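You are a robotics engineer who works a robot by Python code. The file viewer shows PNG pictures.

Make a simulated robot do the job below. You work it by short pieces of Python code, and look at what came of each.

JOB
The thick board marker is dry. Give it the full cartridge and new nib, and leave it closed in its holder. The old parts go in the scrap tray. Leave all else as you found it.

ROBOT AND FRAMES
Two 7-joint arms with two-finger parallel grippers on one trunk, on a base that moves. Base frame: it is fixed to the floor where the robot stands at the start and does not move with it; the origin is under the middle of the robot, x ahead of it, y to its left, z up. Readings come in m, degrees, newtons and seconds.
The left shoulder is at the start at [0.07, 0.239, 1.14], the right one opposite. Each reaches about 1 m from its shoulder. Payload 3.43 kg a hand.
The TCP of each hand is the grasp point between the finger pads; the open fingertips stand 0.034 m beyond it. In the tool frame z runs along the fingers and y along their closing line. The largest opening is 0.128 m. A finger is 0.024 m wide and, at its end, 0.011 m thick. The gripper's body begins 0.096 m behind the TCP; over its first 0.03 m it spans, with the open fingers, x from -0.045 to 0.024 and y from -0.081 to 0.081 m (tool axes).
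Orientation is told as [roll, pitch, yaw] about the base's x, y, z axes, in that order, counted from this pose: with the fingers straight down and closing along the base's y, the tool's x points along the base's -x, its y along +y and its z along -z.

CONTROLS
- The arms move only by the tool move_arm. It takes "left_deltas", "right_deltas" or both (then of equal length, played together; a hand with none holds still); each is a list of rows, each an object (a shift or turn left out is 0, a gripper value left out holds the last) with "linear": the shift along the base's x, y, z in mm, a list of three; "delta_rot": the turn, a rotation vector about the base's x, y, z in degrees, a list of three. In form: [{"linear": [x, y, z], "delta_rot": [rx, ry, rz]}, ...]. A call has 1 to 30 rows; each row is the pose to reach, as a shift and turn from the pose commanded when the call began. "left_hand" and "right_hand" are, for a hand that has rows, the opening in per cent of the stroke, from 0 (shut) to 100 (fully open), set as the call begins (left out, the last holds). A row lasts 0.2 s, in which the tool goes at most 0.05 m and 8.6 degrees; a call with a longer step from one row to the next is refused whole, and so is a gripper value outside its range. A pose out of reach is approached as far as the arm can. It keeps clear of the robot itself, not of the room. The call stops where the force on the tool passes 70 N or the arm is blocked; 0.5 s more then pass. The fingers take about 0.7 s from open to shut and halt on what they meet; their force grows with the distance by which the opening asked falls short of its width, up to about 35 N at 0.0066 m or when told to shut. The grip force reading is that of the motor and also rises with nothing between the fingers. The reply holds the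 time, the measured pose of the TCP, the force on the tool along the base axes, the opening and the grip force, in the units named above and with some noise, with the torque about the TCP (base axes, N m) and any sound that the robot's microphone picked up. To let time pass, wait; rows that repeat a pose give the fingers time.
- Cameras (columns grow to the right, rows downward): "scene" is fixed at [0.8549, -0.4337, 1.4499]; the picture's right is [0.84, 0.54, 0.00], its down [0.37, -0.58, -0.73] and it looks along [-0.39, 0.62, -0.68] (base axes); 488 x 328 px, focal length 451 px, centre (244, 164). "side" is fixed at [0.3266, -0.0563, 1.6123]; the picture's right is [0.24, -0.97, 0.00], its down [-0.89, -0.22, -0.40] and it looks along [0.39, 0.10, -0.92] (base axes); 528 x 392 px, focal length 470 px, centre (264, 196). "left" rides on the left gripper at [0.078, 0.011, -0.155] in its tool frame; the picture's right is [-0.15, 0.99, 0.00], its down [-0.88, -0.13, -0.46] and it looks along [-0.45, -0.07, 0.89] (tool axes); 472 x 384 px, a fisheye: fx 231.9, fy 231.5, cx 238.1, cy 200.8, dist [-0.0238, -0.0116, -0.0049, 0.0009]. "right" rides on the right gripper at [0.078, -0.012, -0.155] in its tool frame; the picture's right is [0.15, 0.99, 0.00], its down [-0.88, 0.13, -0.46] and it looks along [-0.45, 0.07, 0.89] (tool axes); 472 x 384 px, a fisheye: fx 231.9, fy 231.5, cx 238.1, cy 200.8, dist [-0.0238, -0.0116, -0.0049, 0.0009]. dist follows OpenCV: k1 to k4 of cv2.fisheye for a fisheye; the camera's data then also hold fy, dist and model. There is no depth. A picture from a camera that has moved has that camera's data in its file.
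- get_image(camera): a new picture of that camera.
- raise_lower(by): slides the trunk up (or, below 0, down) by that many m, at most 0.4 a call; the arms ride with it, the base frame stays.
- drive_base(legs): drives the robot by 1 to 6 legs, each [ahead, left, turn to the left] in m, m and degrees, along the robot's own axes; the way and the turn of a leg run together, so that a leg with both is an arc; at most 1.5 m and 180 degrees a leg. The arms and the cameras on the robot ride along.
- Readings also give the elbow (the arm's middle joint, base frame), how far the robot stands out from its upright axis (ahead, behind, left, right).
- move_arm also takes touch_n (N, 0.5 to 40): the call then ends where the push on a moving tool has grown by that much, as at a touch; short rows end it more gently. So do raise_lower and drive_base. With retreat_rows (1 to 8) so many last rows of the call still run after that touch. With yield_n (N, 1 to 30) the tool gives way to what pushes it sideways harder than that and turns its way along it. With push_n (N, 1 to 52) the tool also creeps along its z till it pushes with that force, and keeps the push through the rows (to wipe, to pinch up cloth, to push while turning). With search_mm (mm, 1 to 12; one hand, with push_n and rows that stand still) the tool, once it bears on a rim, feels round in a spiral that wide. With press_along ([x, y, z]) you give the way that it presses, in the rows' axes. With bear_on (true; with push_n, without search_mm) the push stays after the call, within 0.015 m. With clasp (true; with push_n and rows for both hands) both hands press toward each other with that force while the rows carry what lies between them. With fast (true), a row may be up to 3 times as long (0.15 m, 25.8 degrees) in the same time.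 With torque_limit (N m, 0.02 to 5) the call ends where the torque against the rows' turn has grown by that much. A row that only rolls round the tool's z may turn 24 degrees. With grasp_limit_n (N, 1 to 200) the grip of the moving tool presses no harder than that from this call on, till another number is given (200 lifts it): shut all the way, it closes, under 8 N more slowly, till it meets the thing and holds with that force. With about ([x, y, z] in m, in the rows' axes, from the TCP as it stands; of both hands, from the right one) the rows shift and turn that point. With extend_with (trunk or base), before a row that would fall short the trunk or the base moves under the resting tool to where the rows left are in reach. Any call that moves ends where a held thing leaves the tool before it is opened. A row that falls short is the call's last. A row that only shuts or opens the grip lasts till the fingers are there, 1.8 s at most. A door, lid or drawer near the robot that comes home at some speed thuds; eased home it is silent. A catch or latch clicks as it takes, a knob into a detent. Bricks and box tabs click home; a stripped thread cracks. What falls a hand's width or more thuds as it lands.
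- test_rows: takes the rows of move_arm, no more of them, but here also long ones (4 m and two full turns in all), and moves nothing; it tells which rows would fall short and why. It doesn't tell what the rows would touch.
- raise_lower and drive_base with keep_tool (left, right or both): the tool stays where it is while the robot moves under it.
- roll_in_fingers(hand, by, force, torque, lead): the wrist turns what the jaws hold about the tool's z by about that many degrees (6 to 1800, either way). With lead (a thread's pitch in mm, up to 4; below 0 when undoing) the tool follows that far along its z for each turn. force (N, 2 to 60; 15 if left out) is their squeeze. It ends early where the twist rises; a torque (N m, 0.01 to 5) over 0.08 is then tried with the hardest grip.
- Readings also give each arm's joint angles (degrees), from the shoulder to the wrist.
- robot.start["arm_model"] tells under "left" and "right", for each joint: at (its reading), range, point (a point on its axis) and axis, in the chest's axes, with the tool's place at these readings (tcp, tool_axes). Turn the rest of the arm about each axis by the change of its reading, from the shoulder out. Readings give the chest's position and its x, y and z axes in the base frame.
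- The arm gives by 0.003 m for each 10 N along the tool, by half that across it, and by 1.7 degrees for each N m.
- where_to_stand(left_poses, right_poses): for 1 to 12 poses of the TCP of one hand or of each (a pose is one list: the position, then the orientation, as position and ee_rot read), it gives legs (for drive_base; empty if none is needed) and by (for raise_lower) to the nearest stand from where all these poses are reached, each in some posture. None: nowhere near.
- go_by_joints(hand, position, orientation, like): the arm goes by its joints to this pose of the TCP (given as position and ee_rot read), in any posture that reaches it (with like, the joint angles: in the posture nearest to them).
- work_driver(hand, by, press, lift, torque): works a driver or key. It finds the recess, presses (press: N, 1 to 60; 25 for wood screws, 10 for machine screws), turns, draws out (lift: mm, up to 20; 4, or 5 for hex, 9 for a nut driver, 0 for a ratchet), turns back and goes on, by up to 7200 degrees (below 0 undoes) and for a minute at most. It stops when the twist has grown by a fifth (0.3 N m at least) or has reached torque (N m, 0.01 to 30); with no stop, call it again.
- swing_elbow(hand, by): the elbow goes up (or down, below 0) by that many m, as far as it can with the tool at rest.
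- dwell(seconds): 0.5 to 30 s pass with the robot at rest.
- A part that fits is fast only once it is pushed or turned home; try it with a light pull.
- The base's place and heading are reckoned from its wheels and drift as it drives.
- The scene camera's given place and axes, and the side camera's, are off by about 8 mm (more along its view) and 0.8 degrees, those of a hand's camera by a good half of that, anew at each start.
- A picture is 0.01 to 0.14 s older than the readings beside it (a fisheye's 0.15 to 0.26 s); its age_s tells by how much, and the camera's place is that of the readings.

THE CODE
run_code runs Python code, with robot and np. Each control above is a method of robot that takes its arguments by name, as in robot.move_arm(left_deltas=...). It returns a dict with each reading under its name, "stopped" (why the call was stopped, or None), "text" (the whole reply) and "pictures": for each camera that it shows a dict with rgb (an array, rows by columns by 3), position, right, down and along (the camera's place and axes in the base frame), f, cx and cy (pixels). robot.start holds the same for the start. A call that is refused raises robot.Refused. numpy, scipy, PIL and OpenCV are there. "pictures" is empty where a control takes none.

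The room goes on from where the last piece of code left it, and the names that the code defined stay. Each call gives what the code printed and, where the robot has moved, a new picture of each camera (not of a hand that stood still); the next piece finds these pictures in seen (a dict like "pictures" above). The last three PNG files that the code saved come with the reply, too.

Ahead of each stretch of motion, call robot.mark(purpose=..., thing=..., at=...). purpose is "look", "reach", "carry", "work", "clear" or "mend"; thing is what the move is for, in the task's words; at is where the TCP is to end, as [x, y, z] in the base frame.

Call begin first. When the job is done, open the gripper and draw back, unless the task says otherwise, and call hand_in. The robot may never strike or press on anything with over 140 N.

Request:
begin()

```text
The code runs in /workdir/runs/start0.
time_s: 0.0
left_position: [0.5586, 0.2268, 1.062]
left_ee_rot: [0.0, 0.1, 0.0]
left_contact_force: [-0.7, -0.1, -0.3]
left_moment: [0.0, 0.0, 0.01]
left_finger_gap: 0.1279
left_gripper_force: 0.2
left_joint angles: [91.9, 41.4, -66.4, 107.7, -80.7, 113.1, -111.6]
left_elbow: [0.4111, 0.5003, 1.1624]
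right_position: [0.4777, -0.2152, 1.0723]
right_ee_rot: [-0.1, 0.1, 0.0]
right_contact_force: [-0.4, -0.1, -0.4]
right_moment: [-0.03, 0.0, 0.02]
right_finger_gap: 0.1281
right_gripper_force: 0.1
right_joint angles: [93.9, 44.0, -64.8, 121.8, -72.1, 111.8, -98.1]
right_elbow: [0.3974, -0.5161, 1.1778]
trunk travel left (down, up): [-0.62, 0.32]
robot x, y, heading: [-0.0014, 0.0019, 0.1]
stands out: [0.61, 0.299, 0.582, 0.596]
chest position: [0.0045, 0.0002, 1.1395]
chest axes: [[1.0, 0.0, -0.0041], [0.0, 1.0, 0.0], [0.0041, 0.0, 1.0]]
at 0 s; pictures: scene, right, left, side
```

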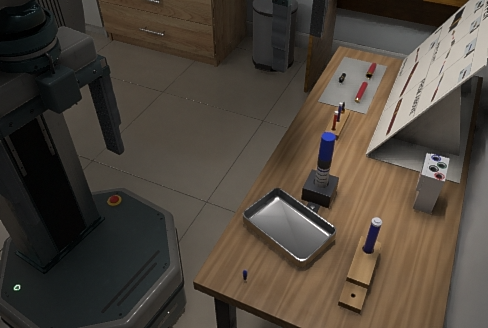

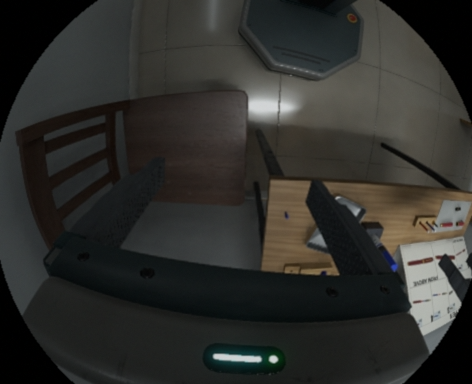

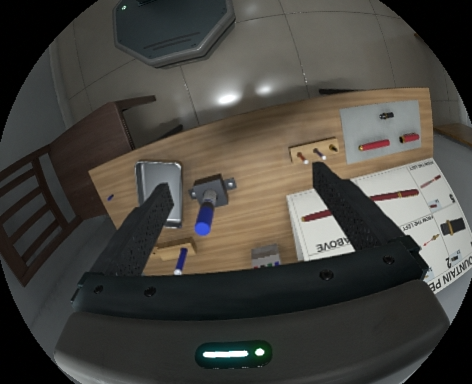

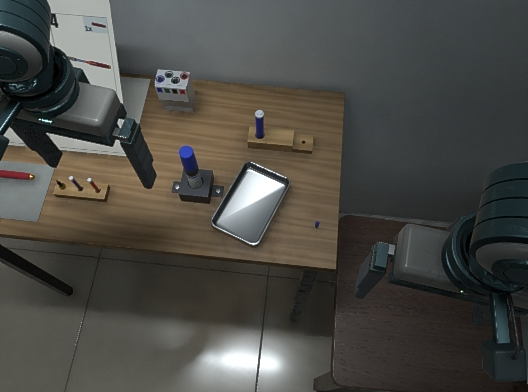

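```python
from PIL import Image
import cv2
print(robot.start.keys())
P = robot.start['pictures']
for k,v in P.items():
    print(k, {a:(b if a!='rgb' else b.shape) for a,b in v.items()})
def up(rgb, box=None, s=3, name='a.png'):
    im = Image.fromarray(np.asarray(rgb).astype(np.uint8))
    if box: im = im.crop(box)
    im = im.resize((int(im.width*s), int(im.height*s)), Image.BICUBIC)
    im.save(name)
up(P['scene']['rgb'], (180,0,488,328), 4, 'a.png')
up(P['side']['rgb'], (0,0,360,280), 4, 'b.png')
up(P['left']['rgb'], (80,70,472,310), 4, 'c.png')
```

```text
dict_keys(['stopped', 'text', 'time_s', 'left_position', 'left_ee_rot', 'left_contact_force', 'left_moment', 'left_finger_gap', 'left_gripper_force', 'left_joint angles', 'left_elbow', 'right_position', 'right_ee_rot', 'right_contact_force', 'right_moment', 'right_finger_gap', 'right_gripper_force', 'right_joint angles', 'right_elbow', 'trunk travel left (down, up)', 'robot x, y, heading', 'stands out', 'chest position', 'chest axes', 'pictures', 'arm_model'])
scene {'position': array([ 0.8549, -0.4337,  1.4499]), 'right': array([0.8441, 0.5362, 0.    ]), 'down': array([ 0.3661, -0.5764, -0.7306]), 'along': array([-0.3917,  0.6167, -0.6828]), 'f': 450.6, 'cx': 244.0, 'cy': 164.0, 'age_s': 0.106, 'rgb': (328, 488, 3)}
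right {'position': array([ 0.3984, -0.2257,  1.2282]), 'right': array([-1.470e-01,  9.891e-01,  4.000e-04]), 'down': array([0.8805, 0.1307, 0.4556]), 'along': array([ 0.4506,  0.0673, -0.8902]), 'f': 231.9, 'cx': 238.1, 'cy': 200.8, 'fy': 231.5, 'dist': array([-0.0238, -0.0116, -0.0049,  0.0009]), 'model': 'fisheye', 'age_s': 0.166, 'rgb': (384, 472, 3)}
left {'position': array([0.4797, 0.236 , 1.2181]), 'right': array([1.455e-01, 9.893e-01, 5.000e-04]), 'down': array([ 0.8816, -0.1299,  0.4538]), 'along': array([ 0.449 , -0.0656, -0.8911]), 'f': 231.9, 'cx': 238.1, 'cy': 200.8, 'fy': 231.5, 'dist': array([-0.0238, -0.0116, -0.0049,  0.0009]), 'model': 'fisheye', 'age_s': 0.234, 'rgb': (384, 472, 3)}
side {'position': array([ 0.3266, -0.0563,  1.6123]), 'right': array([ 0.241 , -0.9705,  0.    ]), 'down': array([-0.8884, -0.2206, -0.4025]), 'along': array([ 0.3906,  0.097 , -0.9154]), 'f': 469.7, 'cx': 264.0, 'cy': 196.0, 'age_s': 0.106, 'rgb': (392, 528, 3)}
at 0 s; pictures: a.png, b.png, c.png
```

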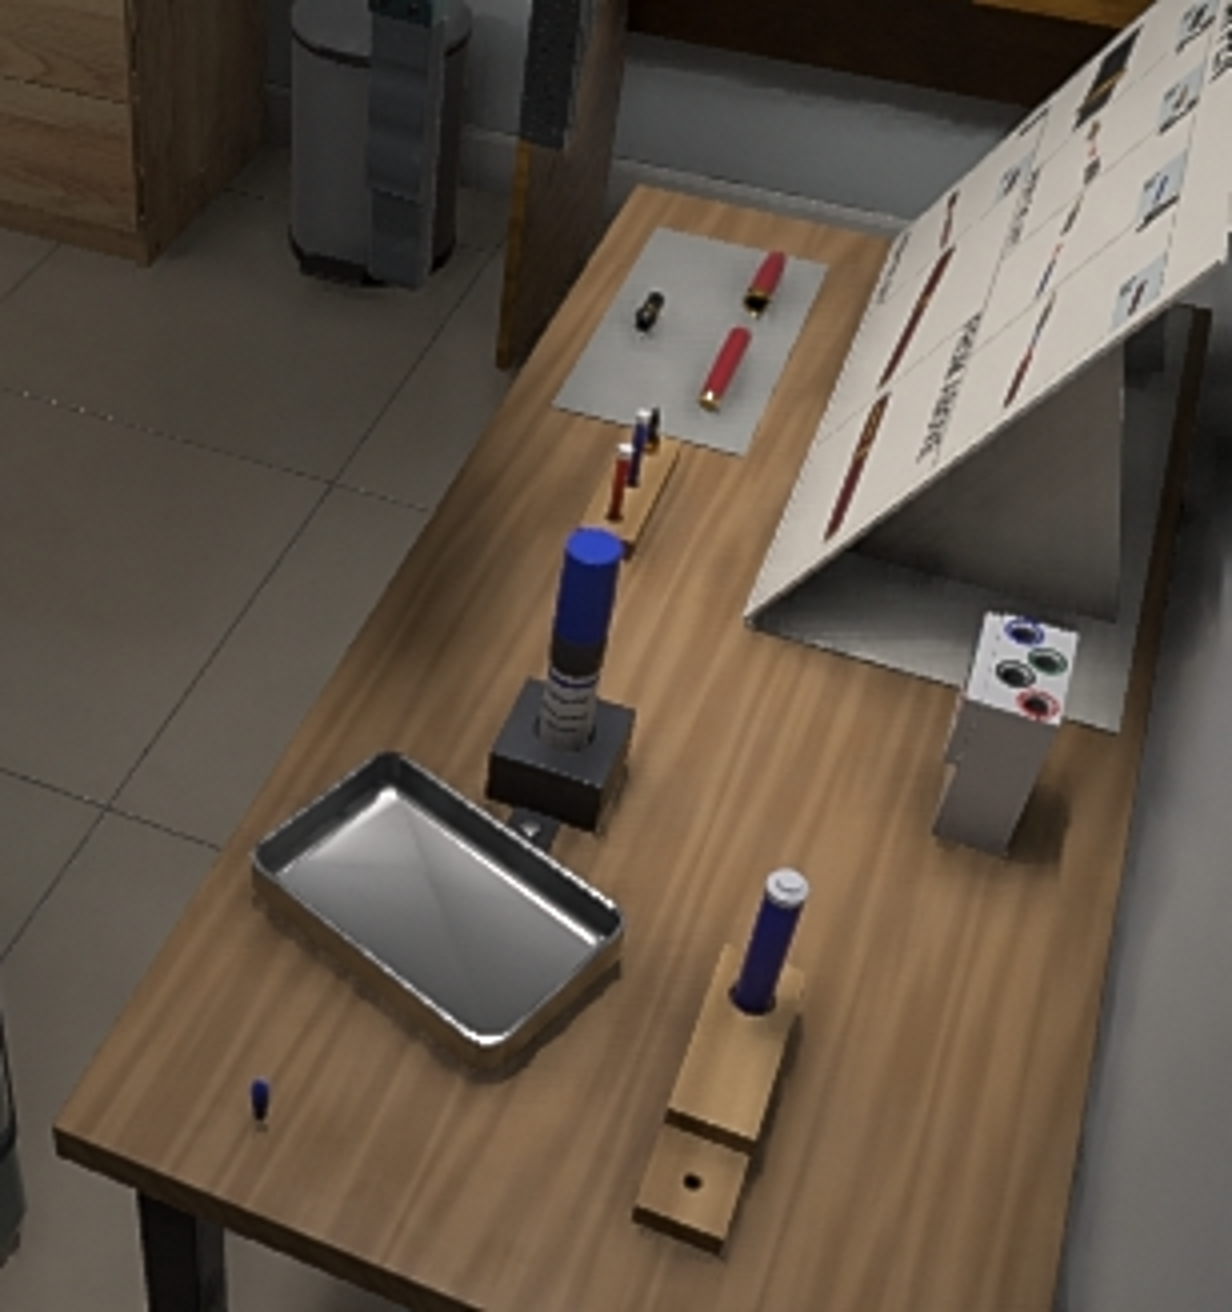

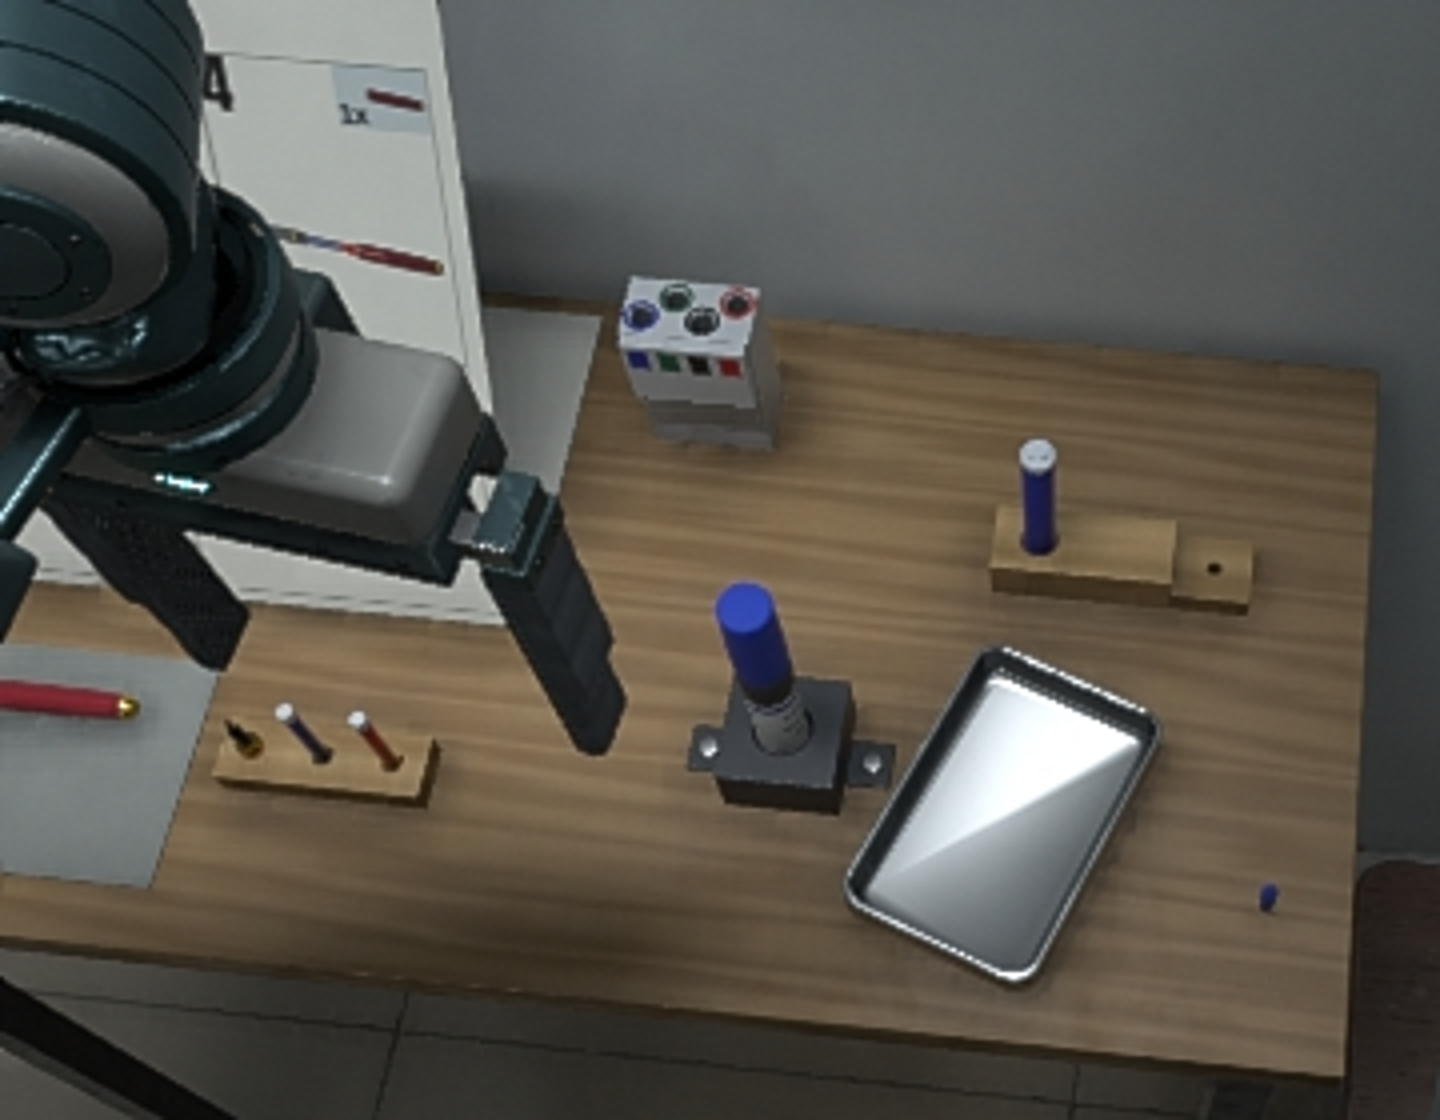

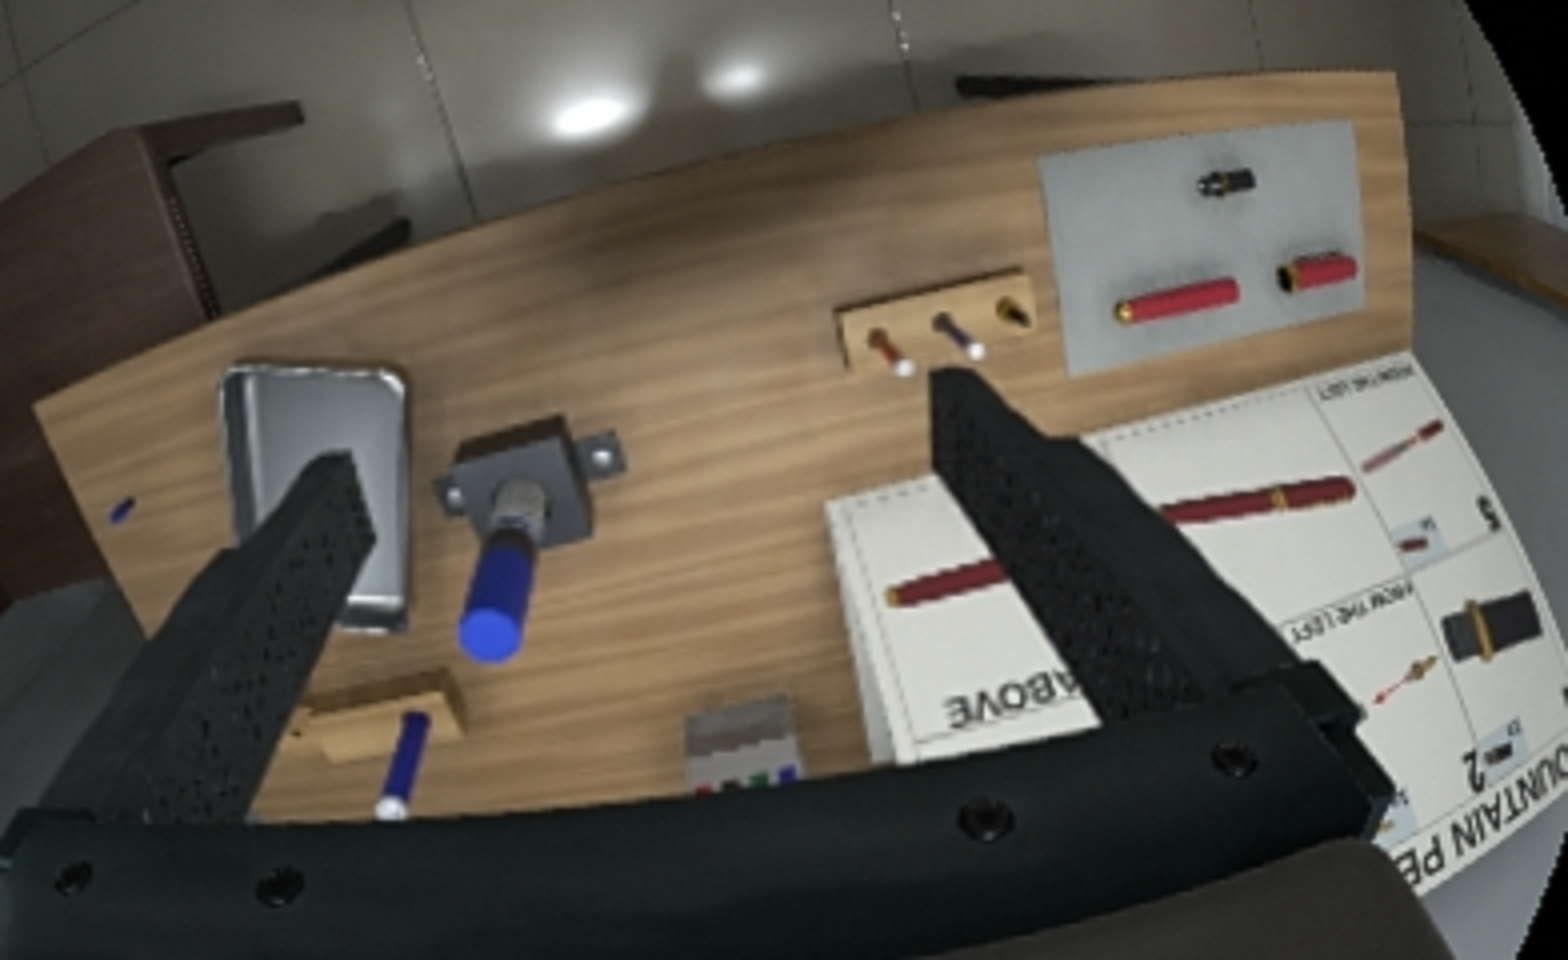

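```python
def avg(cam, n=6):
    L=[robot.get_image(camera=cam)['pictures'][cam] for i in range(n)]
    d=dict(L[-1]); d['rgb']=np.mean([np.asarray(x['rgb'],float) for x in L],0)
    return d
A={c:avg(c,8) for c in ['scene','side','left','right']}
def up(rgb, box=None, s=3, name='a.png', gain=1.0, gamma=1.0):
    a=np.clip(255*(np.asarray(rgb,float)/255*gain).clip(0,1)**gamma,0,255)
    im = Image.fromarray(a.astype(np.uint8))
    if box: im = im.crop(box)
    im = im.resize((int(im.width*s), int(im.height*s)), Image.LANCZOS)
    if name: im.save(name)
    return im
def ray(c,u,v):
    if c.get('model')=='fisheye':
        K=np.array([[c['f'],0,c['cx']],[0,c['fy'],c['cy']],[0,0,1]])
        p=cv2.fisheye.undistortPoints(np.array([[[u,v]]],float),K,np.array(c['dist'],float).reshape(4,1))[0,0]
    else:
        p=[(u-c['cx'])/c['f'],(v-c['cy'])/c['f']]
    d=np.array(c['right'])*p[0]+np.array(c['down'])*p[1]+np.array(c['along'])
    return np.array(c['position'],float), d/np.linalg.norm(d)
def proj(c,X):
    d=np.array(X,float)-np.array(c['position'])
    q=np.array([d@c['right'],d@c['down'],d@c['along']])
    if c.get('model')=='fisheye':
        r=np.hypot(q[0],q[1]); th=np.arctan2(r,q[2]); k=c['dist']
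        td=th*(1+k[0]*th**2+k[1]*th**4+k[2]*th**6+k[3]*th**8)
        return np.array([c['cx']+c['f']*td*q[0]/r, c['cy']+c['fy']*td*q[1]/r])
    return np.array([c['cx']+c['f']*q[0]/q[2], c['cy']+c['f']*q[1]/q[2]])
def tri(obs):
    M=np.zeros((3,3)); b=np.zeros(3); R=[]
    for c,u,v in obs:
        o,d=ray(c,u,v); Q=np.eye(3)-np.outer(d,d); M+=Q; b+=Q@o; R.append((o,Q))
    X=np.linalg.solve(M,b)
    return X.round(4), [round(float(np.linalg.norm(Q@(X-o))),4) for o,Q in R]
def onz(c,u,v,z):
    o,d=ray(c,u,v); return (o+d*(z-o[2])/d[2]).round(4)
up(A['scene']['rgb'],(230,120,400,320),7,'a.png',gamma=0.8)
up(A['side']['rgb'],(160,100,340,250),8,'b.png',gamma=0.8)
up(A['left']['rgb'],(90,150,250,290),8,'c.png',gamma=0.8)
```

```text
at 0 s; pictures: a.png, b.png, c.png
```

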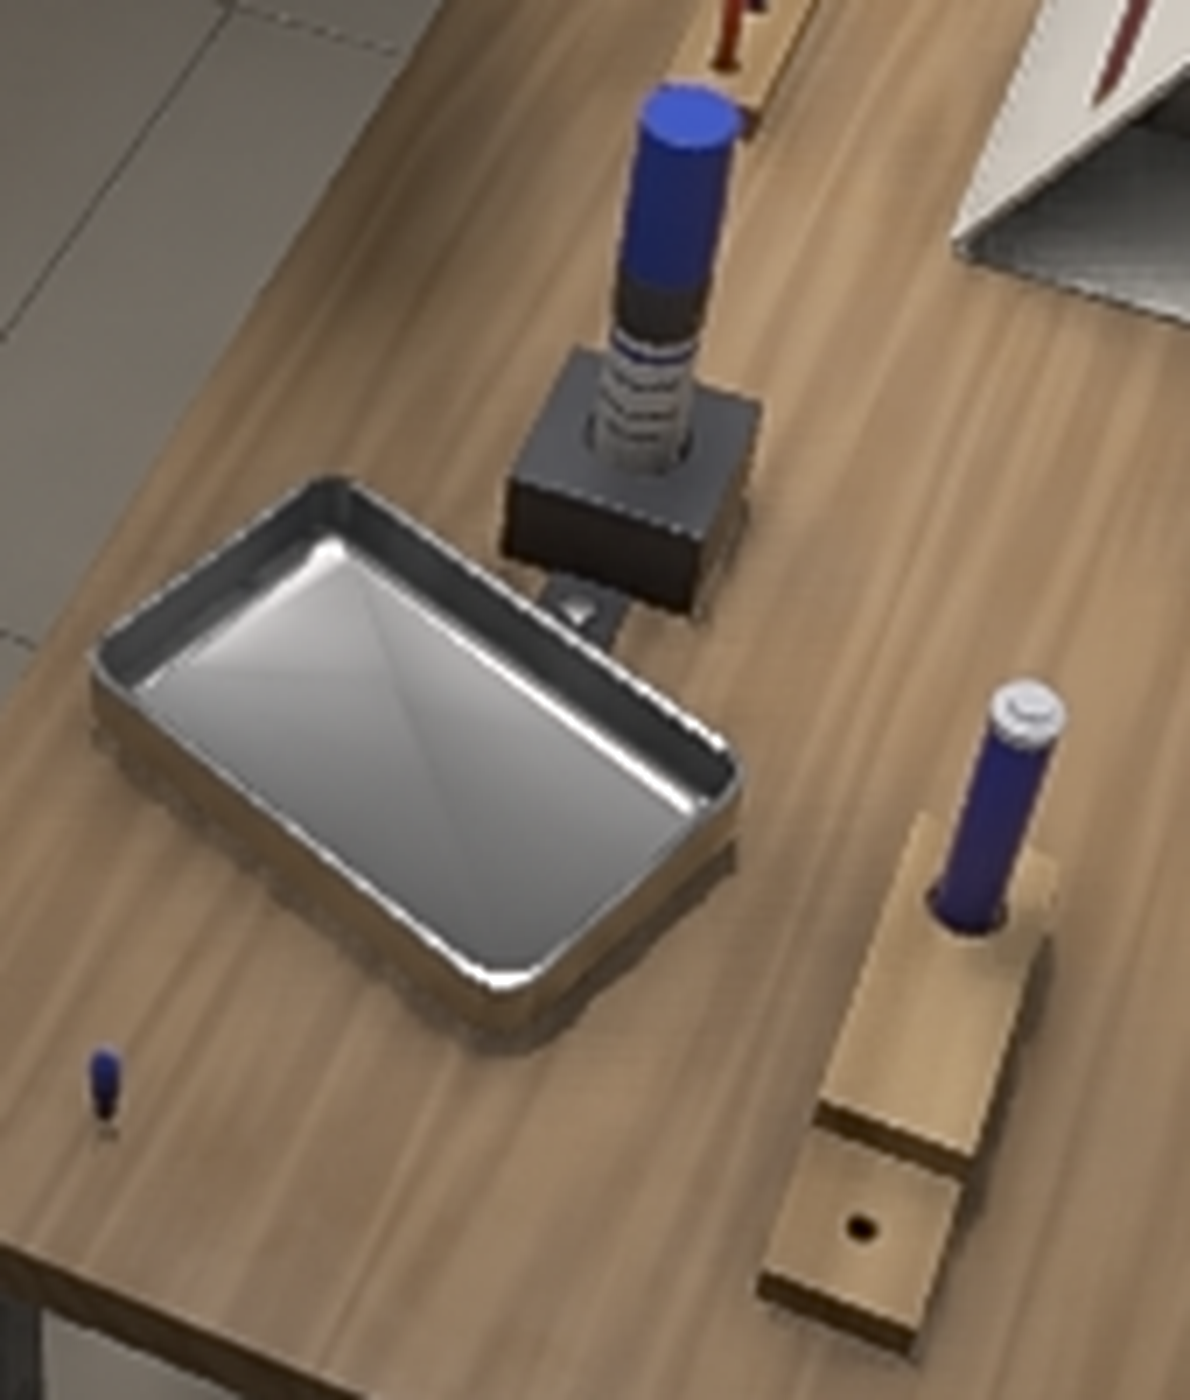

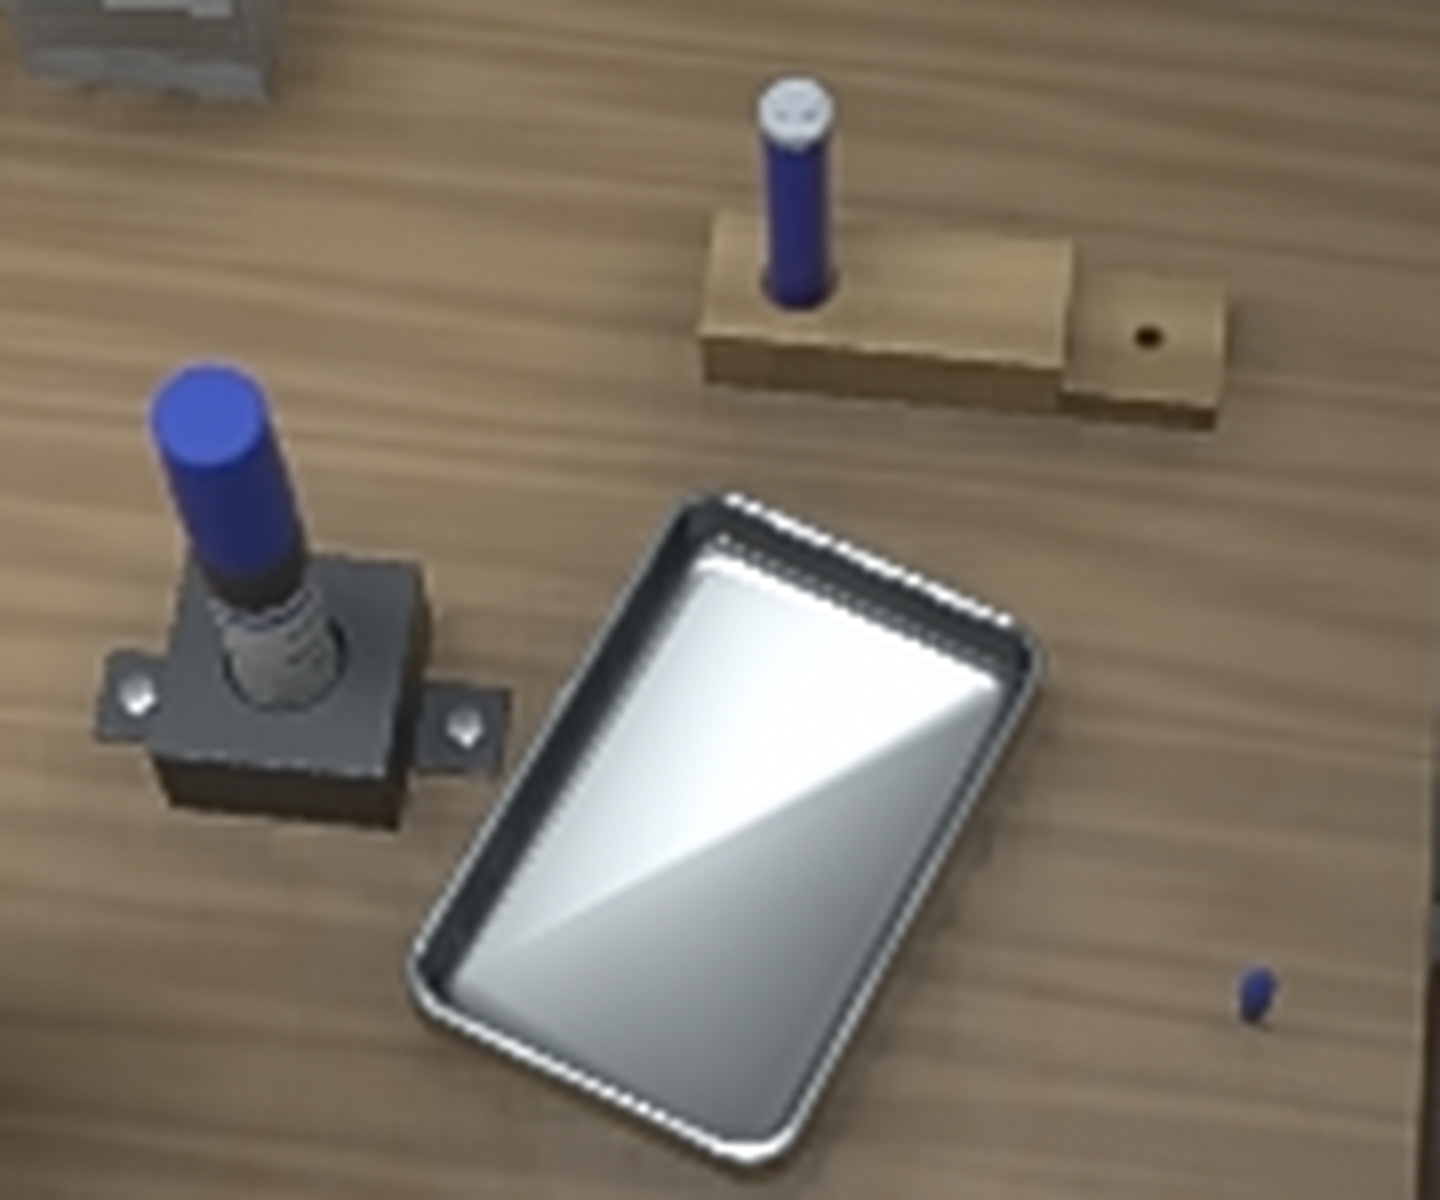

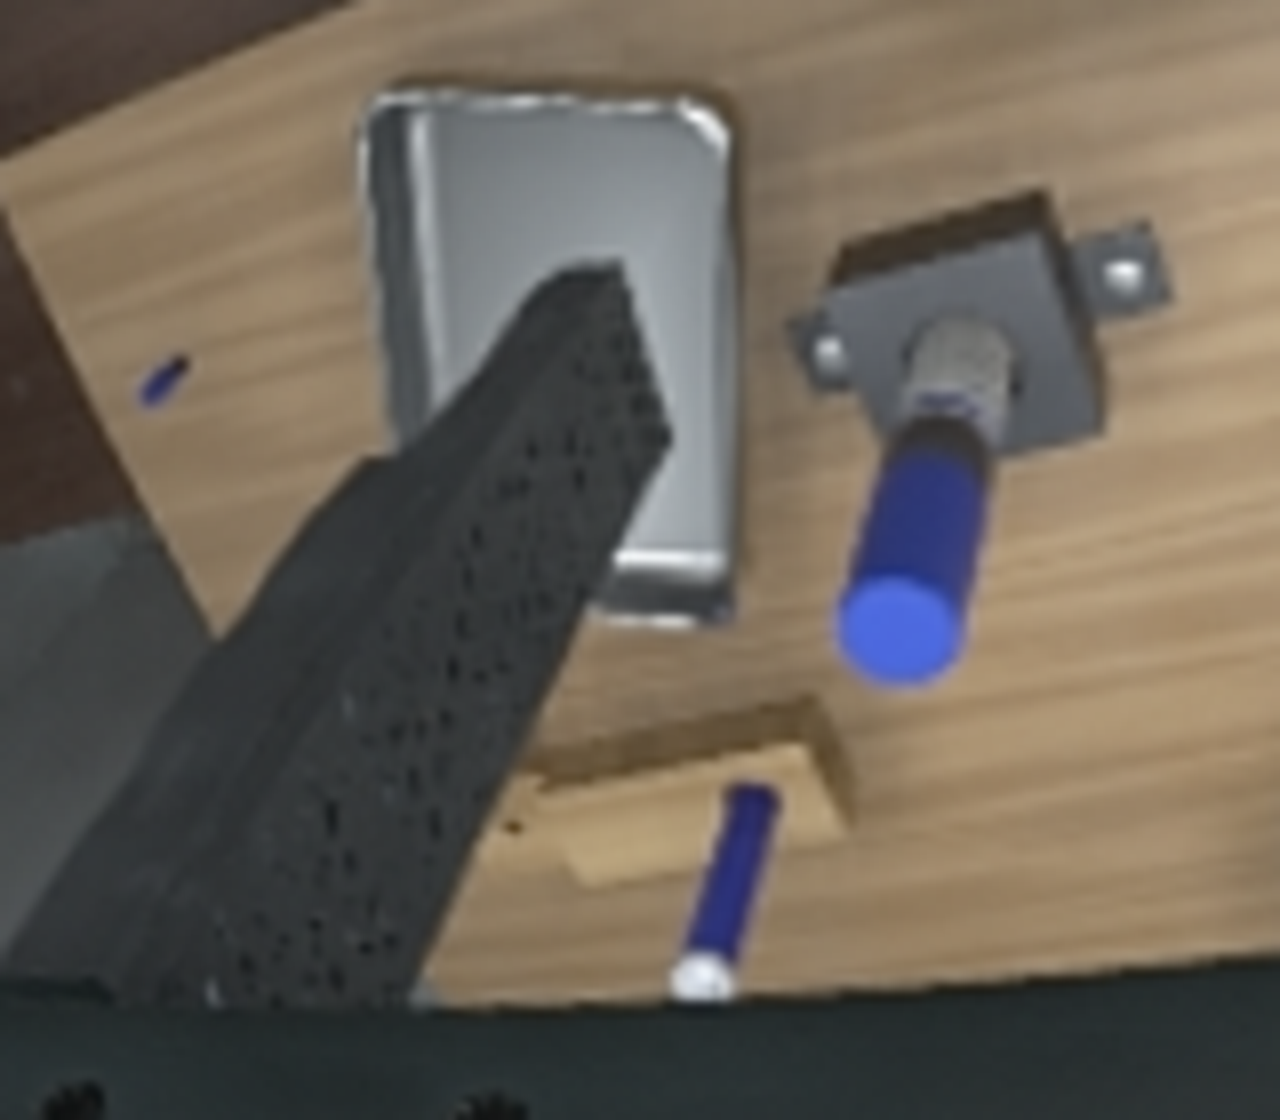

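```python
S,D,Lc,Rc=A['scene'],A['side'],A['left'],A['right']
sc=lambda u,v:(S,230+u/7-0.5,120+v/7-0.5)
sd=lambda u,v:(D,160+u/8-0.5,100+v/8-0.5)
lf=lambda u,v:(Lc,90+u/8-0.5,150+v/8-0.5)
pts={
'captop':[sc(691,117),sd(210,415),lf(899,631)],
'carttop':[sc(1029,708),sd(797,106),lf(702,982)],
'nibhole':[sc(861,1227),sd(1148,336),lf(513,827)],
'nibtop':[sc(105,1057),sd(1262,980),lf(148,398)],
'nibbot':[sc(105,1115),sd(1251,1015),lf(183,362)],
'screwR':[sc(578,607),sd(465,724),lf(829,350)],
'screwL':[sd(138,692),lf(1124,271)],
'holdertop_nearR':[sc(509,478),sd(385,778),lf(826,294)],
'holdertop_nearL':[sc(577,347),sd(148,752),lf(1058,233)],
'holdertop_farL':[sc(764,402),lf(1106,432)],
'holdertop_farR':[sc(704,538),sd(419,563)],
'holderbot_nearR':[sc(503,553),sd(399,827),lf(843,245)],
'cartbase':[sc(968,908),sd(799,283),lf(753,795)],
'markerbase':[sc(638,440),sd(284,660),lf(962,372)],
}
for k,o in pts.items():
    print(k, tri(o), tri(o[:2])[0], tri(o[-2:])[0])
print('corner',tri([(S,180+55/4,1128/4),(D,1342/4,1075/4),(Lc,80+33/4,70+405/4)]))
up(A['right']['rgb'],(260,170,472,330),7,'a.png',gamma=0.7)
up(A['scene']['rgb'],(300,125,350,215),14,'b.png',gamma=0.7)
up(A['scene']['rgb'],(232,262,260,290),30,'c.png',gamma=0.7)
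```

```text
captop (array([0.6539, 0.1573, 0.9477]), [0.0012, 0.0027, 0.0023]) [0.6543 0.1545 0.9513] [0.6578 0.1572 0.9409]
carttop (array([0.786 , 0.0679, 0.8959]), [0.0009, 0.0031, 0.0025]) [0.7863 0.0663 0.8995] [0.7892 0.0674 0.8922]
nibhole (array([ 0.7978, -0.018 ,  0.8091]), [0.0022, 0.0032, 0.0016]) [ 0.7977 -0.0193  0.8123] [ 0.8    -0.0179  0.8075]
nibtop (array([ 0.635 , -0.0771,  0.8191]), [0.0048, 0.0033, 0.0034]) [ 0.6342 -0.0797  0.825 ] [ 0.6393 -0.0778  0.8136]
nibbot (array([ 0.6352, -0.0773,  0.7958]), [0.0048, 0.0032, 0.003]) [ 0.6344 -0.0797  0.8012] [ 0.6389 -0.0776  0.7913]
screwR (array([0.6591, 0.118 , 0.806 ]), [0.0012, 0.0026, 0.0019]) [0.6594 0.1156 0.8098] [0.6619 0.118  0.8006]
screwL (array([0.6508, 0.1953, 0.8024]), [0.0014, 0.0014]) [0.6508 0.1953 0.8024] [0.6508 0.1953 0.8024]
holdertop_nearR (array([0.6317, 0.1272, 0.8327]), [0.002, 0.0025, 0.0026]) [0.6313 0.1238 0.8368] [0.6362 0.1272 0.8236]
holdertop_nearL (array([0.6248, 0.1821, 0.8336]), [0.002, 0.0034, 0.0032]) [0.6244 0.1777 0.8383] [0.6313 0.1834 0.8188]
holdertop_farL (array([0.6762, 0.1883, 0.8351]), [0.0008, 0.0008]) [0.6762 0.1883 0.8351] [0.6762 0.1883 0.8351]
holdertop_farR (array([0.685 , 0.1317, 0.8371]), [0.0005, 0.0005]) [0.685  0.1317 0.8371] [0.685  0.1317 0.8371]
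holderbot_nearR (array([0.632 , 0.1268, 0.8034]), [0.0013, 0.0023, 0.0019]) [0.632  0.1242 0.807 ] [0.6353 0.1267 0.796 ]
cartbase (array([0.7856, 0.0678, 0.8205]), [0.0005, 0.0028, 0.0029]) [0.7863 0.0667 0.8237] [0.7874 0.0673 0.8178]
markerbase (array([0.6546, 0.1565, 0.8354]), [0.0008, 0.0011, 0.0012]) [0.6542 0.155  0.8369] [0.657  0.1567 0.8308]
corner (array([ 0.5669, -0.1269,  0.793 ]), [0.0052, 0.0024, 0.004])
at 0 s; pictures: a.png, b.png, c.png
```

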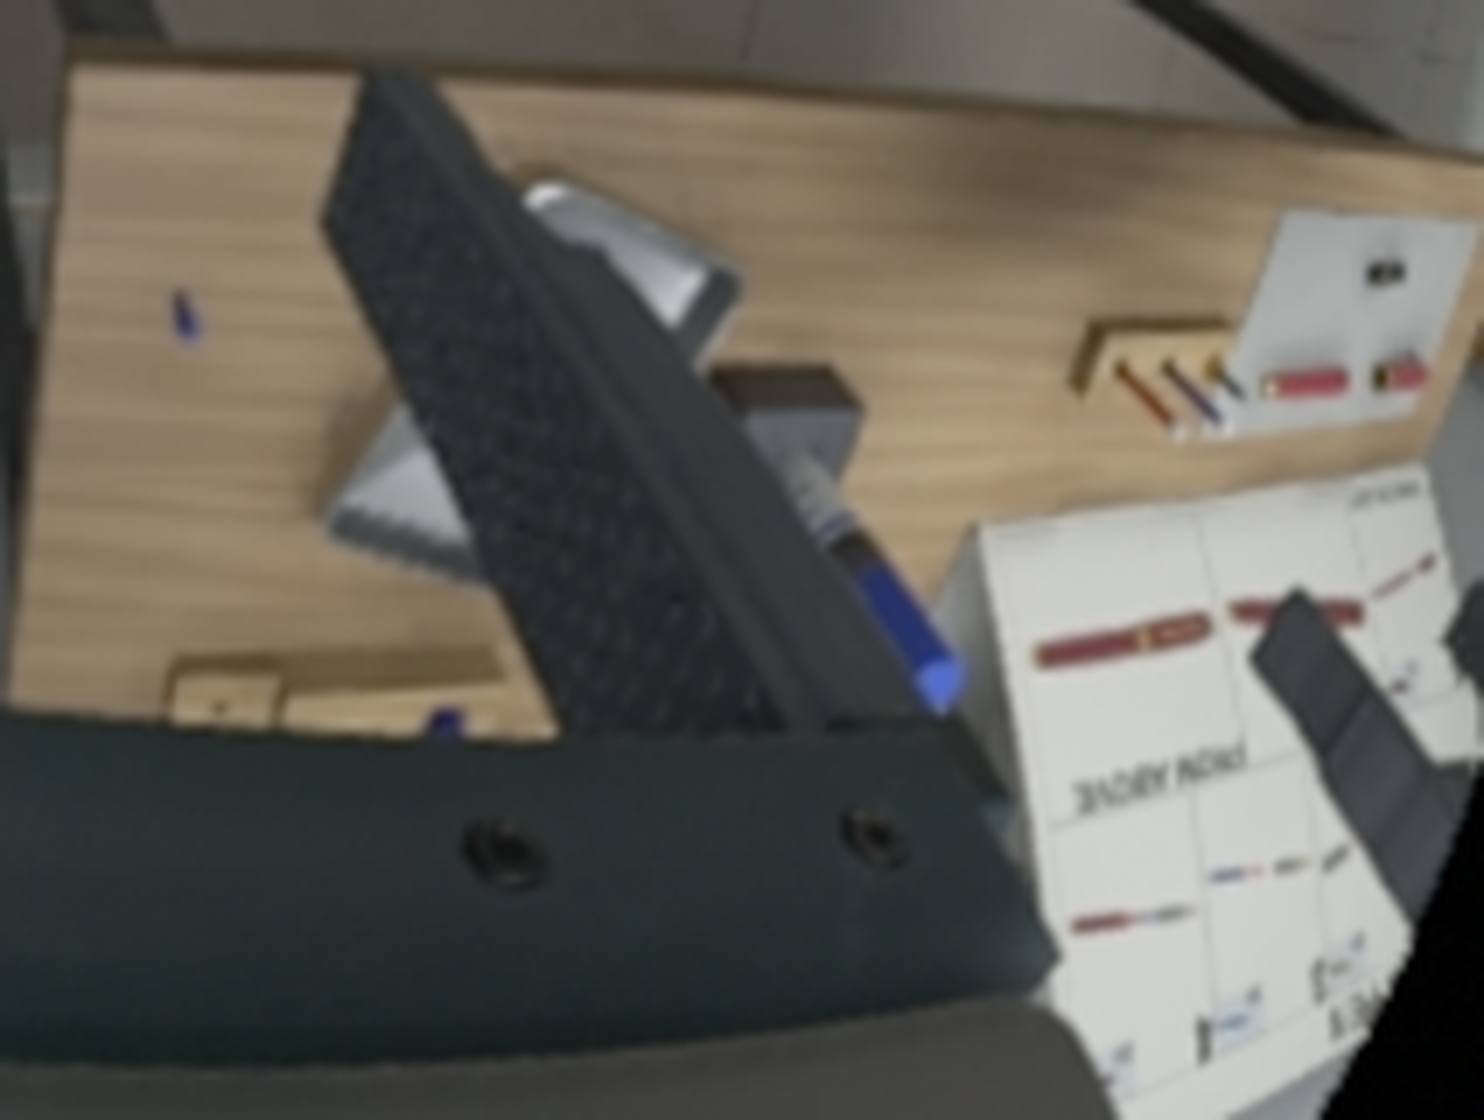

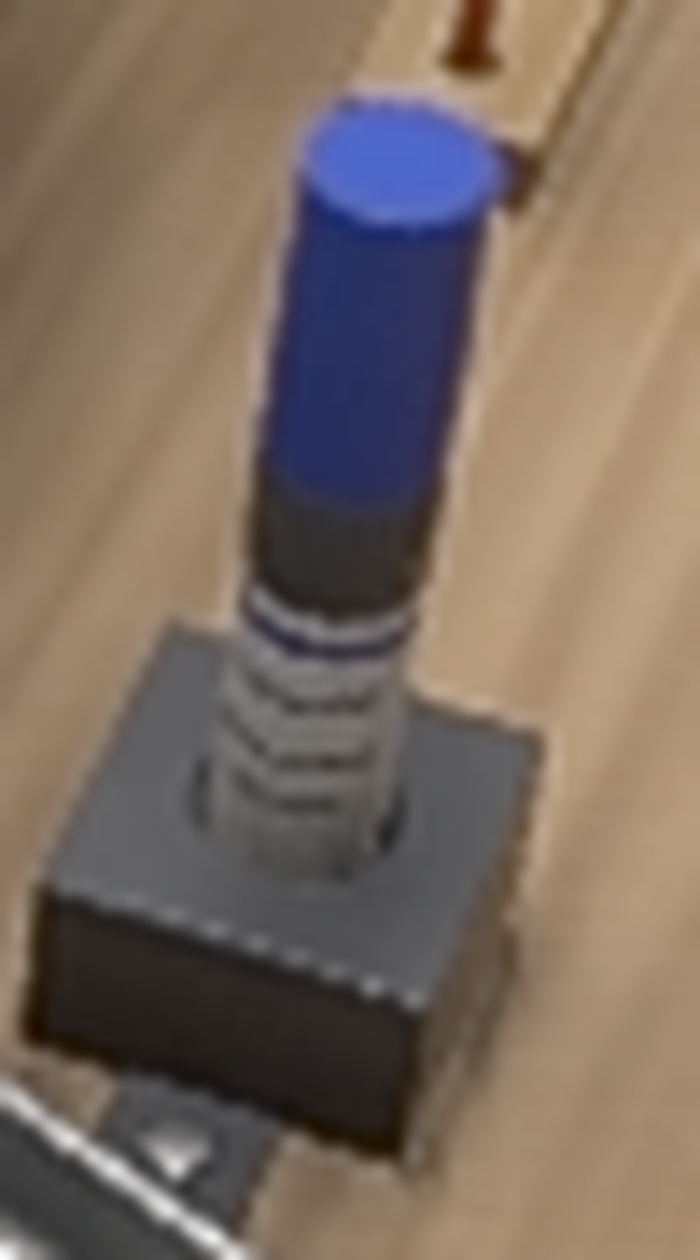

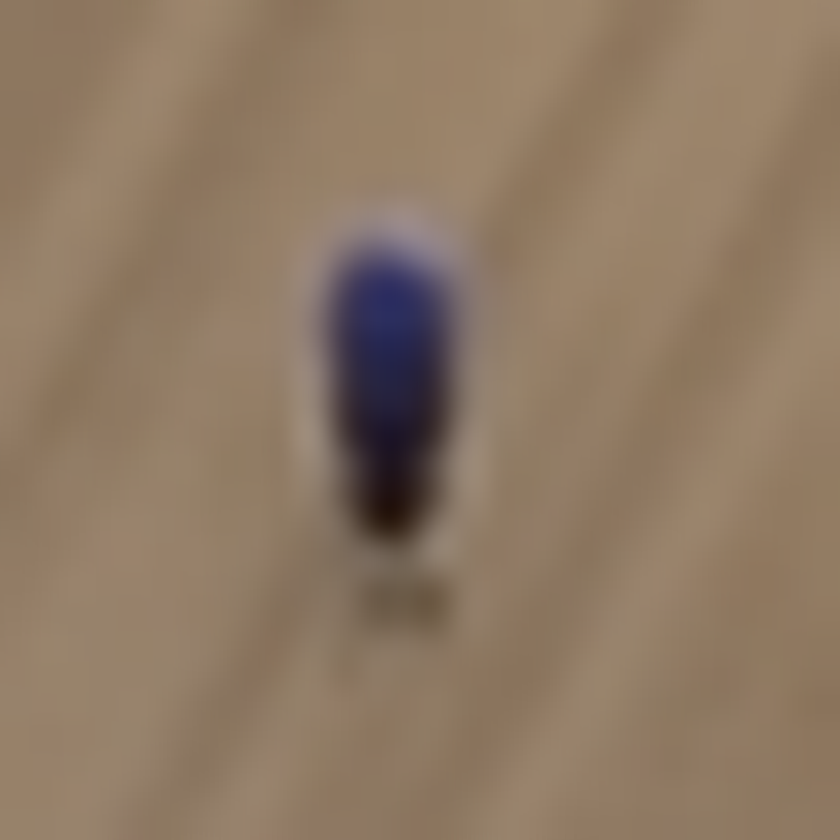

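```python
import pprint
pprint.pprint(robot.start['arm_model'])
def zonaxis(c,u,v,xy):
    o,d=ray(c,u,v); t=((np.array(xy)-o[:2])@d[:2])/(d[:2]@d[:2]); return (o+t*d).round(4)
# front-surface heights seen by the scene camera
mxy=np.array([0.654,0.157]); dirc=(S['position'][:2]-mxy); dirc/=np.linalg.norm(dirc)
for nm,(u,v) in {'captop':(395,228),'capbot':(352,508),'secbot':(332,612),'band':(325,650),'holder':(295,880)}.items():
    print(nm, zonaxis(S,300+u/14-.5,125+v/14-.5,mxy+dirc*0.012))
print([m for m in dir(robot) if not m.startswith('_')])
```

```text
{'left': {'at': [91.86, 41.42, -66.37, 107.66, -80.75, 113.09, -111.56],
          'axis': [[0.0, -1.0, 0.0],
                   [-0.0366, 0.0, 0.9993],
                   [-0.7494, -0.6615, -0.0274],
                   [0.2985, -0.3006, -0.9058],
                   [-0.3358, 0.8553, -0.3945],
                   [0.9298, 0.3681, 0.0067],
                   [-0.0072, -0.0001, 1.0]],
          'point': [[0.0653, 0.1633, 0.0006],
                    [0.0653, 0.2395, 0.0006],
                    [0.1616, 0.3245, 0.0041],
                    [0.4057, 0.5004, 0.0262],
                    [0.471, 0.4221, 0.0737],
                    [0.5478, 0.2263, 0.164],
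                    [0.5482, 0.2263, 0.109]],
          'range': [[-66.0, 170.0],
                    [-23.0, 147.0],
                    [-147.0, 147.0],
                    [2.0, 144.0],
                    [-164.0, 164.0],
                    [-115.0, 115.0],
                    [-172.0, 172.0]],
          'slides': [False, False, False, False, False, False, False],
          'tcp': [0.5495, 0.2263, -0.072],
          'tool_axes': [[-1.0, -0.0007, -0.0072],
                        [-0.0007, 1.0, 0.0001],
                        [0.0072, 0.0001, -1.0]]},
 'right': {'at': [93.89, 43.97, -64.78, 121.79, -72.13, 111.81, -98.11],
           'axis': [[0.0, -1.0, 0.0],
                    [0.0719, 0.0, -0.9974],
                    [0.7179, -0.6943, 0.0517],
                    [-0.3601, -0.3067, 0.881],
                    [0.1282, 0.9192, 0.3724],
                    [-0.99, 0.141, -0.0072],
                    [0.0073, -0.0001, -1.0]],
           'point': [[0.0653, -0.1633, 0.0006],
                     [0.0653, -0.2394, 0.0006],
                     [0.1576, -0.3286, 0.0073],
                     [0.3923, -0.5156, 0.0381],
                     [0.4363, -0.4246, 0.0878],
                     [0.4656, -0.2143, 0.173],
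                     [0.466, -0.2143, 0.118]],
           'range': [[-66.0, 170.0],
                     [-23.0, 147.0],
                     [-147.0, 147.0],
                     [2.0, 144.0],
                     [-164.0, 164.0],
                     [-115.0, 115.0],
                     [-172.0, 172.0]],
           'slides': [False, False, False, False, False, False, False],
           'tcp': [0.4673, -0.2143, -0.063],
           'tool_axes': [[-1.0, -0.0001, -0.0073],
                         [-0.0001, 1.0, -0.0001],
                         [0.0073, -0.0001, -1.0]]}}
captop [0.6579 0.1456 0.9489]
capbot [0.6583 0.1458 0.9021]
secbot [0.6579 0.1457 0.8836]
band [0.6578 0.1456 0.8767]
holder [0.6589 0.146  0.8337]
['Refused', 'start']
at 0 s; pictures: none, as the robot has not moved
```

```python
from scipy.spatial.transform import Rotation as Rot, Slerp
from scipy.optimize import least_squares
R0=np.diag([-1.,1,-1])
def Rof(e): return Rot.from_euler('xyz',e,degrees=True).as_matrix()@R0
def eof(R): return Rot.from_matrix(R@R0.T).as_euler('xyz',degrees=True)
ST=dict(robot.start)
def pose(h,st=None):
    st=st or ST
    return np.array(st[h+'_position'],float), Rof(st[h+'_ee_rot'])
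AM=robot.start['arm_model']
def fk(h,q,st=None):
    st=st or ST
    m=AM[h]; R=np.eye(3); t=np.zeros(3); pts=[]
    for i in range(7):
        a=np.array(m['axis'][i]); p=np.array(m['point'][i]); pts.append(R@p+t)
        Ri=Rot.from_rotvec(a/np.linalg.norm(a)*np.radians(q[i]-m['at'][i])).as_matrix()
        t=t+R@(p-Ri@p); R=R@Ri
    C=np.array(st['chest axes']).T; c=np.array(st['chest position'])
    return C@(R@np.array(m['tcp'])+t)+c, C@R@np.array(m['tool_axes']).T, [C@p+c for p in pts]
def ik(h,p,R,q0):
    rg=np.array(AM[h]['range'])
    def f(q):
        P,Q,_=fk(h,q); return np.r_[(P-p)*1000, Rot.from_matrix(Q@R.T).as_rotvec()*300,(q-q0)*0.01]
    s=least_squares(f,np.clip(q0,rg[:,0]+.1,rg[:,1]-.1),bounds=(rg[:,0],rg[:,1]))
    return s.x.round(0), np.abs(s.fun[:6]).max().round(2), fk(h,s.x)[2][3].round(3)
def Rside(yaw,tilt):
    y,t=np.radians([yaw,tilt])
    z=np.array([np.cos(y)*np.cos(t),np.sin(y)*np.cos(t),-np.sin(t)])
    x=np.array([np.cos(y)*np.sin(t),np.sin(y)*np.sin(t),np.cos(t)])
    return np.c_[x,np.cross(z,x),z]
rng=np.random.default_rng(0)
for h,yaw in [('right',20),('right',35),('left',-10),('left',-30)]:
    R=Rside(yaw,12); p=np.array([0.654,0.157,0.857])-R[:,2]*0.015
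    q0=np.array(ST[h+'_joint angles'])
    print(h,yaw,eof(R).round(1), 'turn',np.degrees(Rot.from_matrix(R@pose(h)[1].T).as_rotvec()).round(0))
    for k in range(5):
        q=q0.copy()
        if k: q[4:]=rng.uniform(-110,110,3)
        print('  ',ik(h,p,R,q))
for p in [(0.654,0.157,0.95),(0.654,0.157,1.06),(0.786,0.068,0.91),(0.786,0.068,1.03),(0.635,-0.078,0.845)]:
    for yaw in [0,20]:
        print(p,yaw,ik('left',np.array(p),Rof([0,0,yaw]),np.array(ST['left_joint angles'])))
# plan view of things
for nm,(u,v),z in [('tray1',(410,975),.822),('tray2',(770,1165),.822),('tray3',(1043,650),.822),('tray4',(705,490),.822)]:
    print(nm,onz(*sd(u,v),z))
for nm,(u,v),z in [('edge',(0,935),.8),('edge',(700,1003),.8),('standcorner',(505,625),.8),('rack',(428,805),.8),('rack',(437,737),.815),('box',(772,450),.8),('box',(650,440),.8)]:
    print(nm,onz(D,u/4,v/4,z))
```

```text
right 20 [   0.   78. -160.] turn [ 103.   18. -127.]
   (array([   4.,  -23.,  -17.,  104., -164.,   34.,  -34.]), np.float64(54.54), array([ 0.13 , -0.063,  0.753]))
   (array([ 60.,   8., -94., 104., -18., -78., -93.]), np.float64(0.0), array([ 0.441, -0.264,  0.924]))
   (array([ 105.,  -21., -147.,  104., -164.,   82.,  153.]), np.float64(9.6), array([ 0.455, -0.066,  1.218]))
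   (array([  91.,   -5., -130.,  104.,    0.,  -85.,  -52.]), np.float64(0.0), array([ 0.495, -0.179,  1.123]))
   (array([  50.,    7.,  -82.,  104.,  -23.,  -74., -105.]), np.float64(0.0), array([ 0.401, -0.262,  0.867]))
right 35 [   0.   78. -145.] turn [  94.   30. -117.]
   (array([   9.,  -23.,  -17.,  106., -164.,   48.,  -33.]), np.float64(13.02), array([ 0.159, -0.063,  0.758]))
   (array([  9., -23., -20., 107.,   8., -49., 154.]), np.float64(0.01), array([ 0.16 , -0.062,  0.759]))
   (array([   9.,  -23.,  -17.,  106., -164.,   48.,  -33.]), np.float64(13.02), array([ 0.159, -0.063,  0.758]))
   (array([  56.,   15.,  -87.,  107.,  -16.,  -56., -102.]), np.float64(0.0), array([ 0.422, -0.321,  0.908]))
   (array([   9.,  -23.,  -17.,  106., -164.,   48.,  -33.]), np.float64(13.02), array([ 0.159, -0.063,  0.758]))
left -10 [ -0.  78. 170.] turn [-108.    9.  134.]
   (array([   6.,  -23.,   12.,  126., -164.,   58.,  -37.]), np.float64(0.5), array([0.141, 0.079, 0.748]))
   (array([  4.,  -5.,  -4., 126.,   6., -53., 171.]), np.float64(0.0), array([0.134, 0.204, 0.717]))
   (array([ 41.,  44., -70., 126., 158.,  66.,  78.]), np.float64(0.0), array([0.293, 0.516, 0.898]))
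   (array([ 54.,  46., -88., 126., -23., -70., -90.]), np.float64(0.0), array([0.332, 0.525, 0.954]))
   (array([ 61.,  46., -97., 126., -23., -73., -84.]), np.float64(0.0), array([0.351, 0.524, 0.983]))
left -30 [ -0.  78. 150.] turn [-97.  26. 120.]
   (array([ 51.,  55., -81., 121., -21., -36., -93.]), np.float64(0.0), array([0.284, 0.572, 0.973]))
   (array([  18.,   40.,  -33.,  121., -164.,   34.,   29.]), np.float64(0.01), array([0.2  , 0.502, 0.825]))
   (array([  66.,   55., -100.,  121.,  -30.,  -41.,  -77.]), np.float64(0.0), array([0.316, 0.572, 1.024]))
   (array([  68.,   55., -103.,  121.,  -31.,  -42.,  -75.]), np.float64(0.0), array([0.321, 0.571, 1.032]))
   (array([ 46.,  54., -75., 121., 162.,  35.,  82.]), np.float64(0.0), array([0.275, 0.57 , 0.957]))
(0.654, 0.157, 0.95) 0 (array([  85.,   29.,  -74.,   90.,  -95.,  103., -121.]), np.float64(0.0), array([0.458, 0.422, 1.113]))
(0.654, 0.157, 0.95) 20 (array([  84.,   29.,  -74.,   90.,  -95.,  103., -101.]), np.float64(0.0), array([0.458, 0.422, 1.111]))
(0.654, 0.157, 1.06) 0 (array([  94.,   27.,  -71.,   85.,  -88.,  111., -121.]), np.float64(0.0), array([0.463, 0.409, 1.175]))
(0.654, 0.157, 1.06) 20 (array([  94.,   27.,  -71.,   85.,  -88.,  111., -101.]), np.float64(0.0), array([0.463, 0.409, 1.176]))
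(0.786, 0.068, 0.91) 0 (array([  87.,    5.,  -81.,   43.,  -98.,   94., -143.]), np.float64(0.01), array([0.499, 0.246, 1.126]))
(0.786, 0.068, 0.91) 20 (array([  87.,    5.,  -80.,   43.,  -99.,   94., -123.]), np.float64(0.0), array([0.499, 0.246, 1.125]))
(0.786, 0.068, 1.03) 0 (array([  97.,    3.,  -79.,   37.,  -95.,  102., -146.]), np.float64(0.01), array([0.495, 0.227, 1.197]))
(0.786, 0.068, 1.03) 20 (array([  97.,    3.,  -78.,   37.,  -96.,  102., -126.]), np.float64(0.01), array([0.495, 0.226, 1.196]))
(0.635, -0.078, 0.845) 0 (array([  79.,    3.,  -82.,   74., -103.,   94., -110.]), np.float64(0.0), array([0.492, 0.228, 1.063]))
(0.635, -0.078, 0.845) 20 (array([  78.,    3.,  -81.,   74., -104.,   95.,  -90.]), np.float64(0.0), array([0.492, 0.227, 1.059]))
tray1 [0.5925 0.1082 0.822 ]
tray2 [0.5688 0.0188 0.822 ]
tray3 [ 0.7056 -0.0119  0.822 ]
tray4 [0.7274 0.0753 0.822 ]
edge [0.4841 0.4792 0.8   ]
edge [0.5304 0.1591 0.8   ]
standcorner [0.6908 0.3126 0.8   ]
rack [0.5916 0.3136 0.8   ]
rack [0.6202 0.3156 0.815 ]
box [0.8196 0.216  0.8   ]
box [0.8103 0.2787 0.8   ]
at 0 s; pictures: none, as the robot has not moved
```

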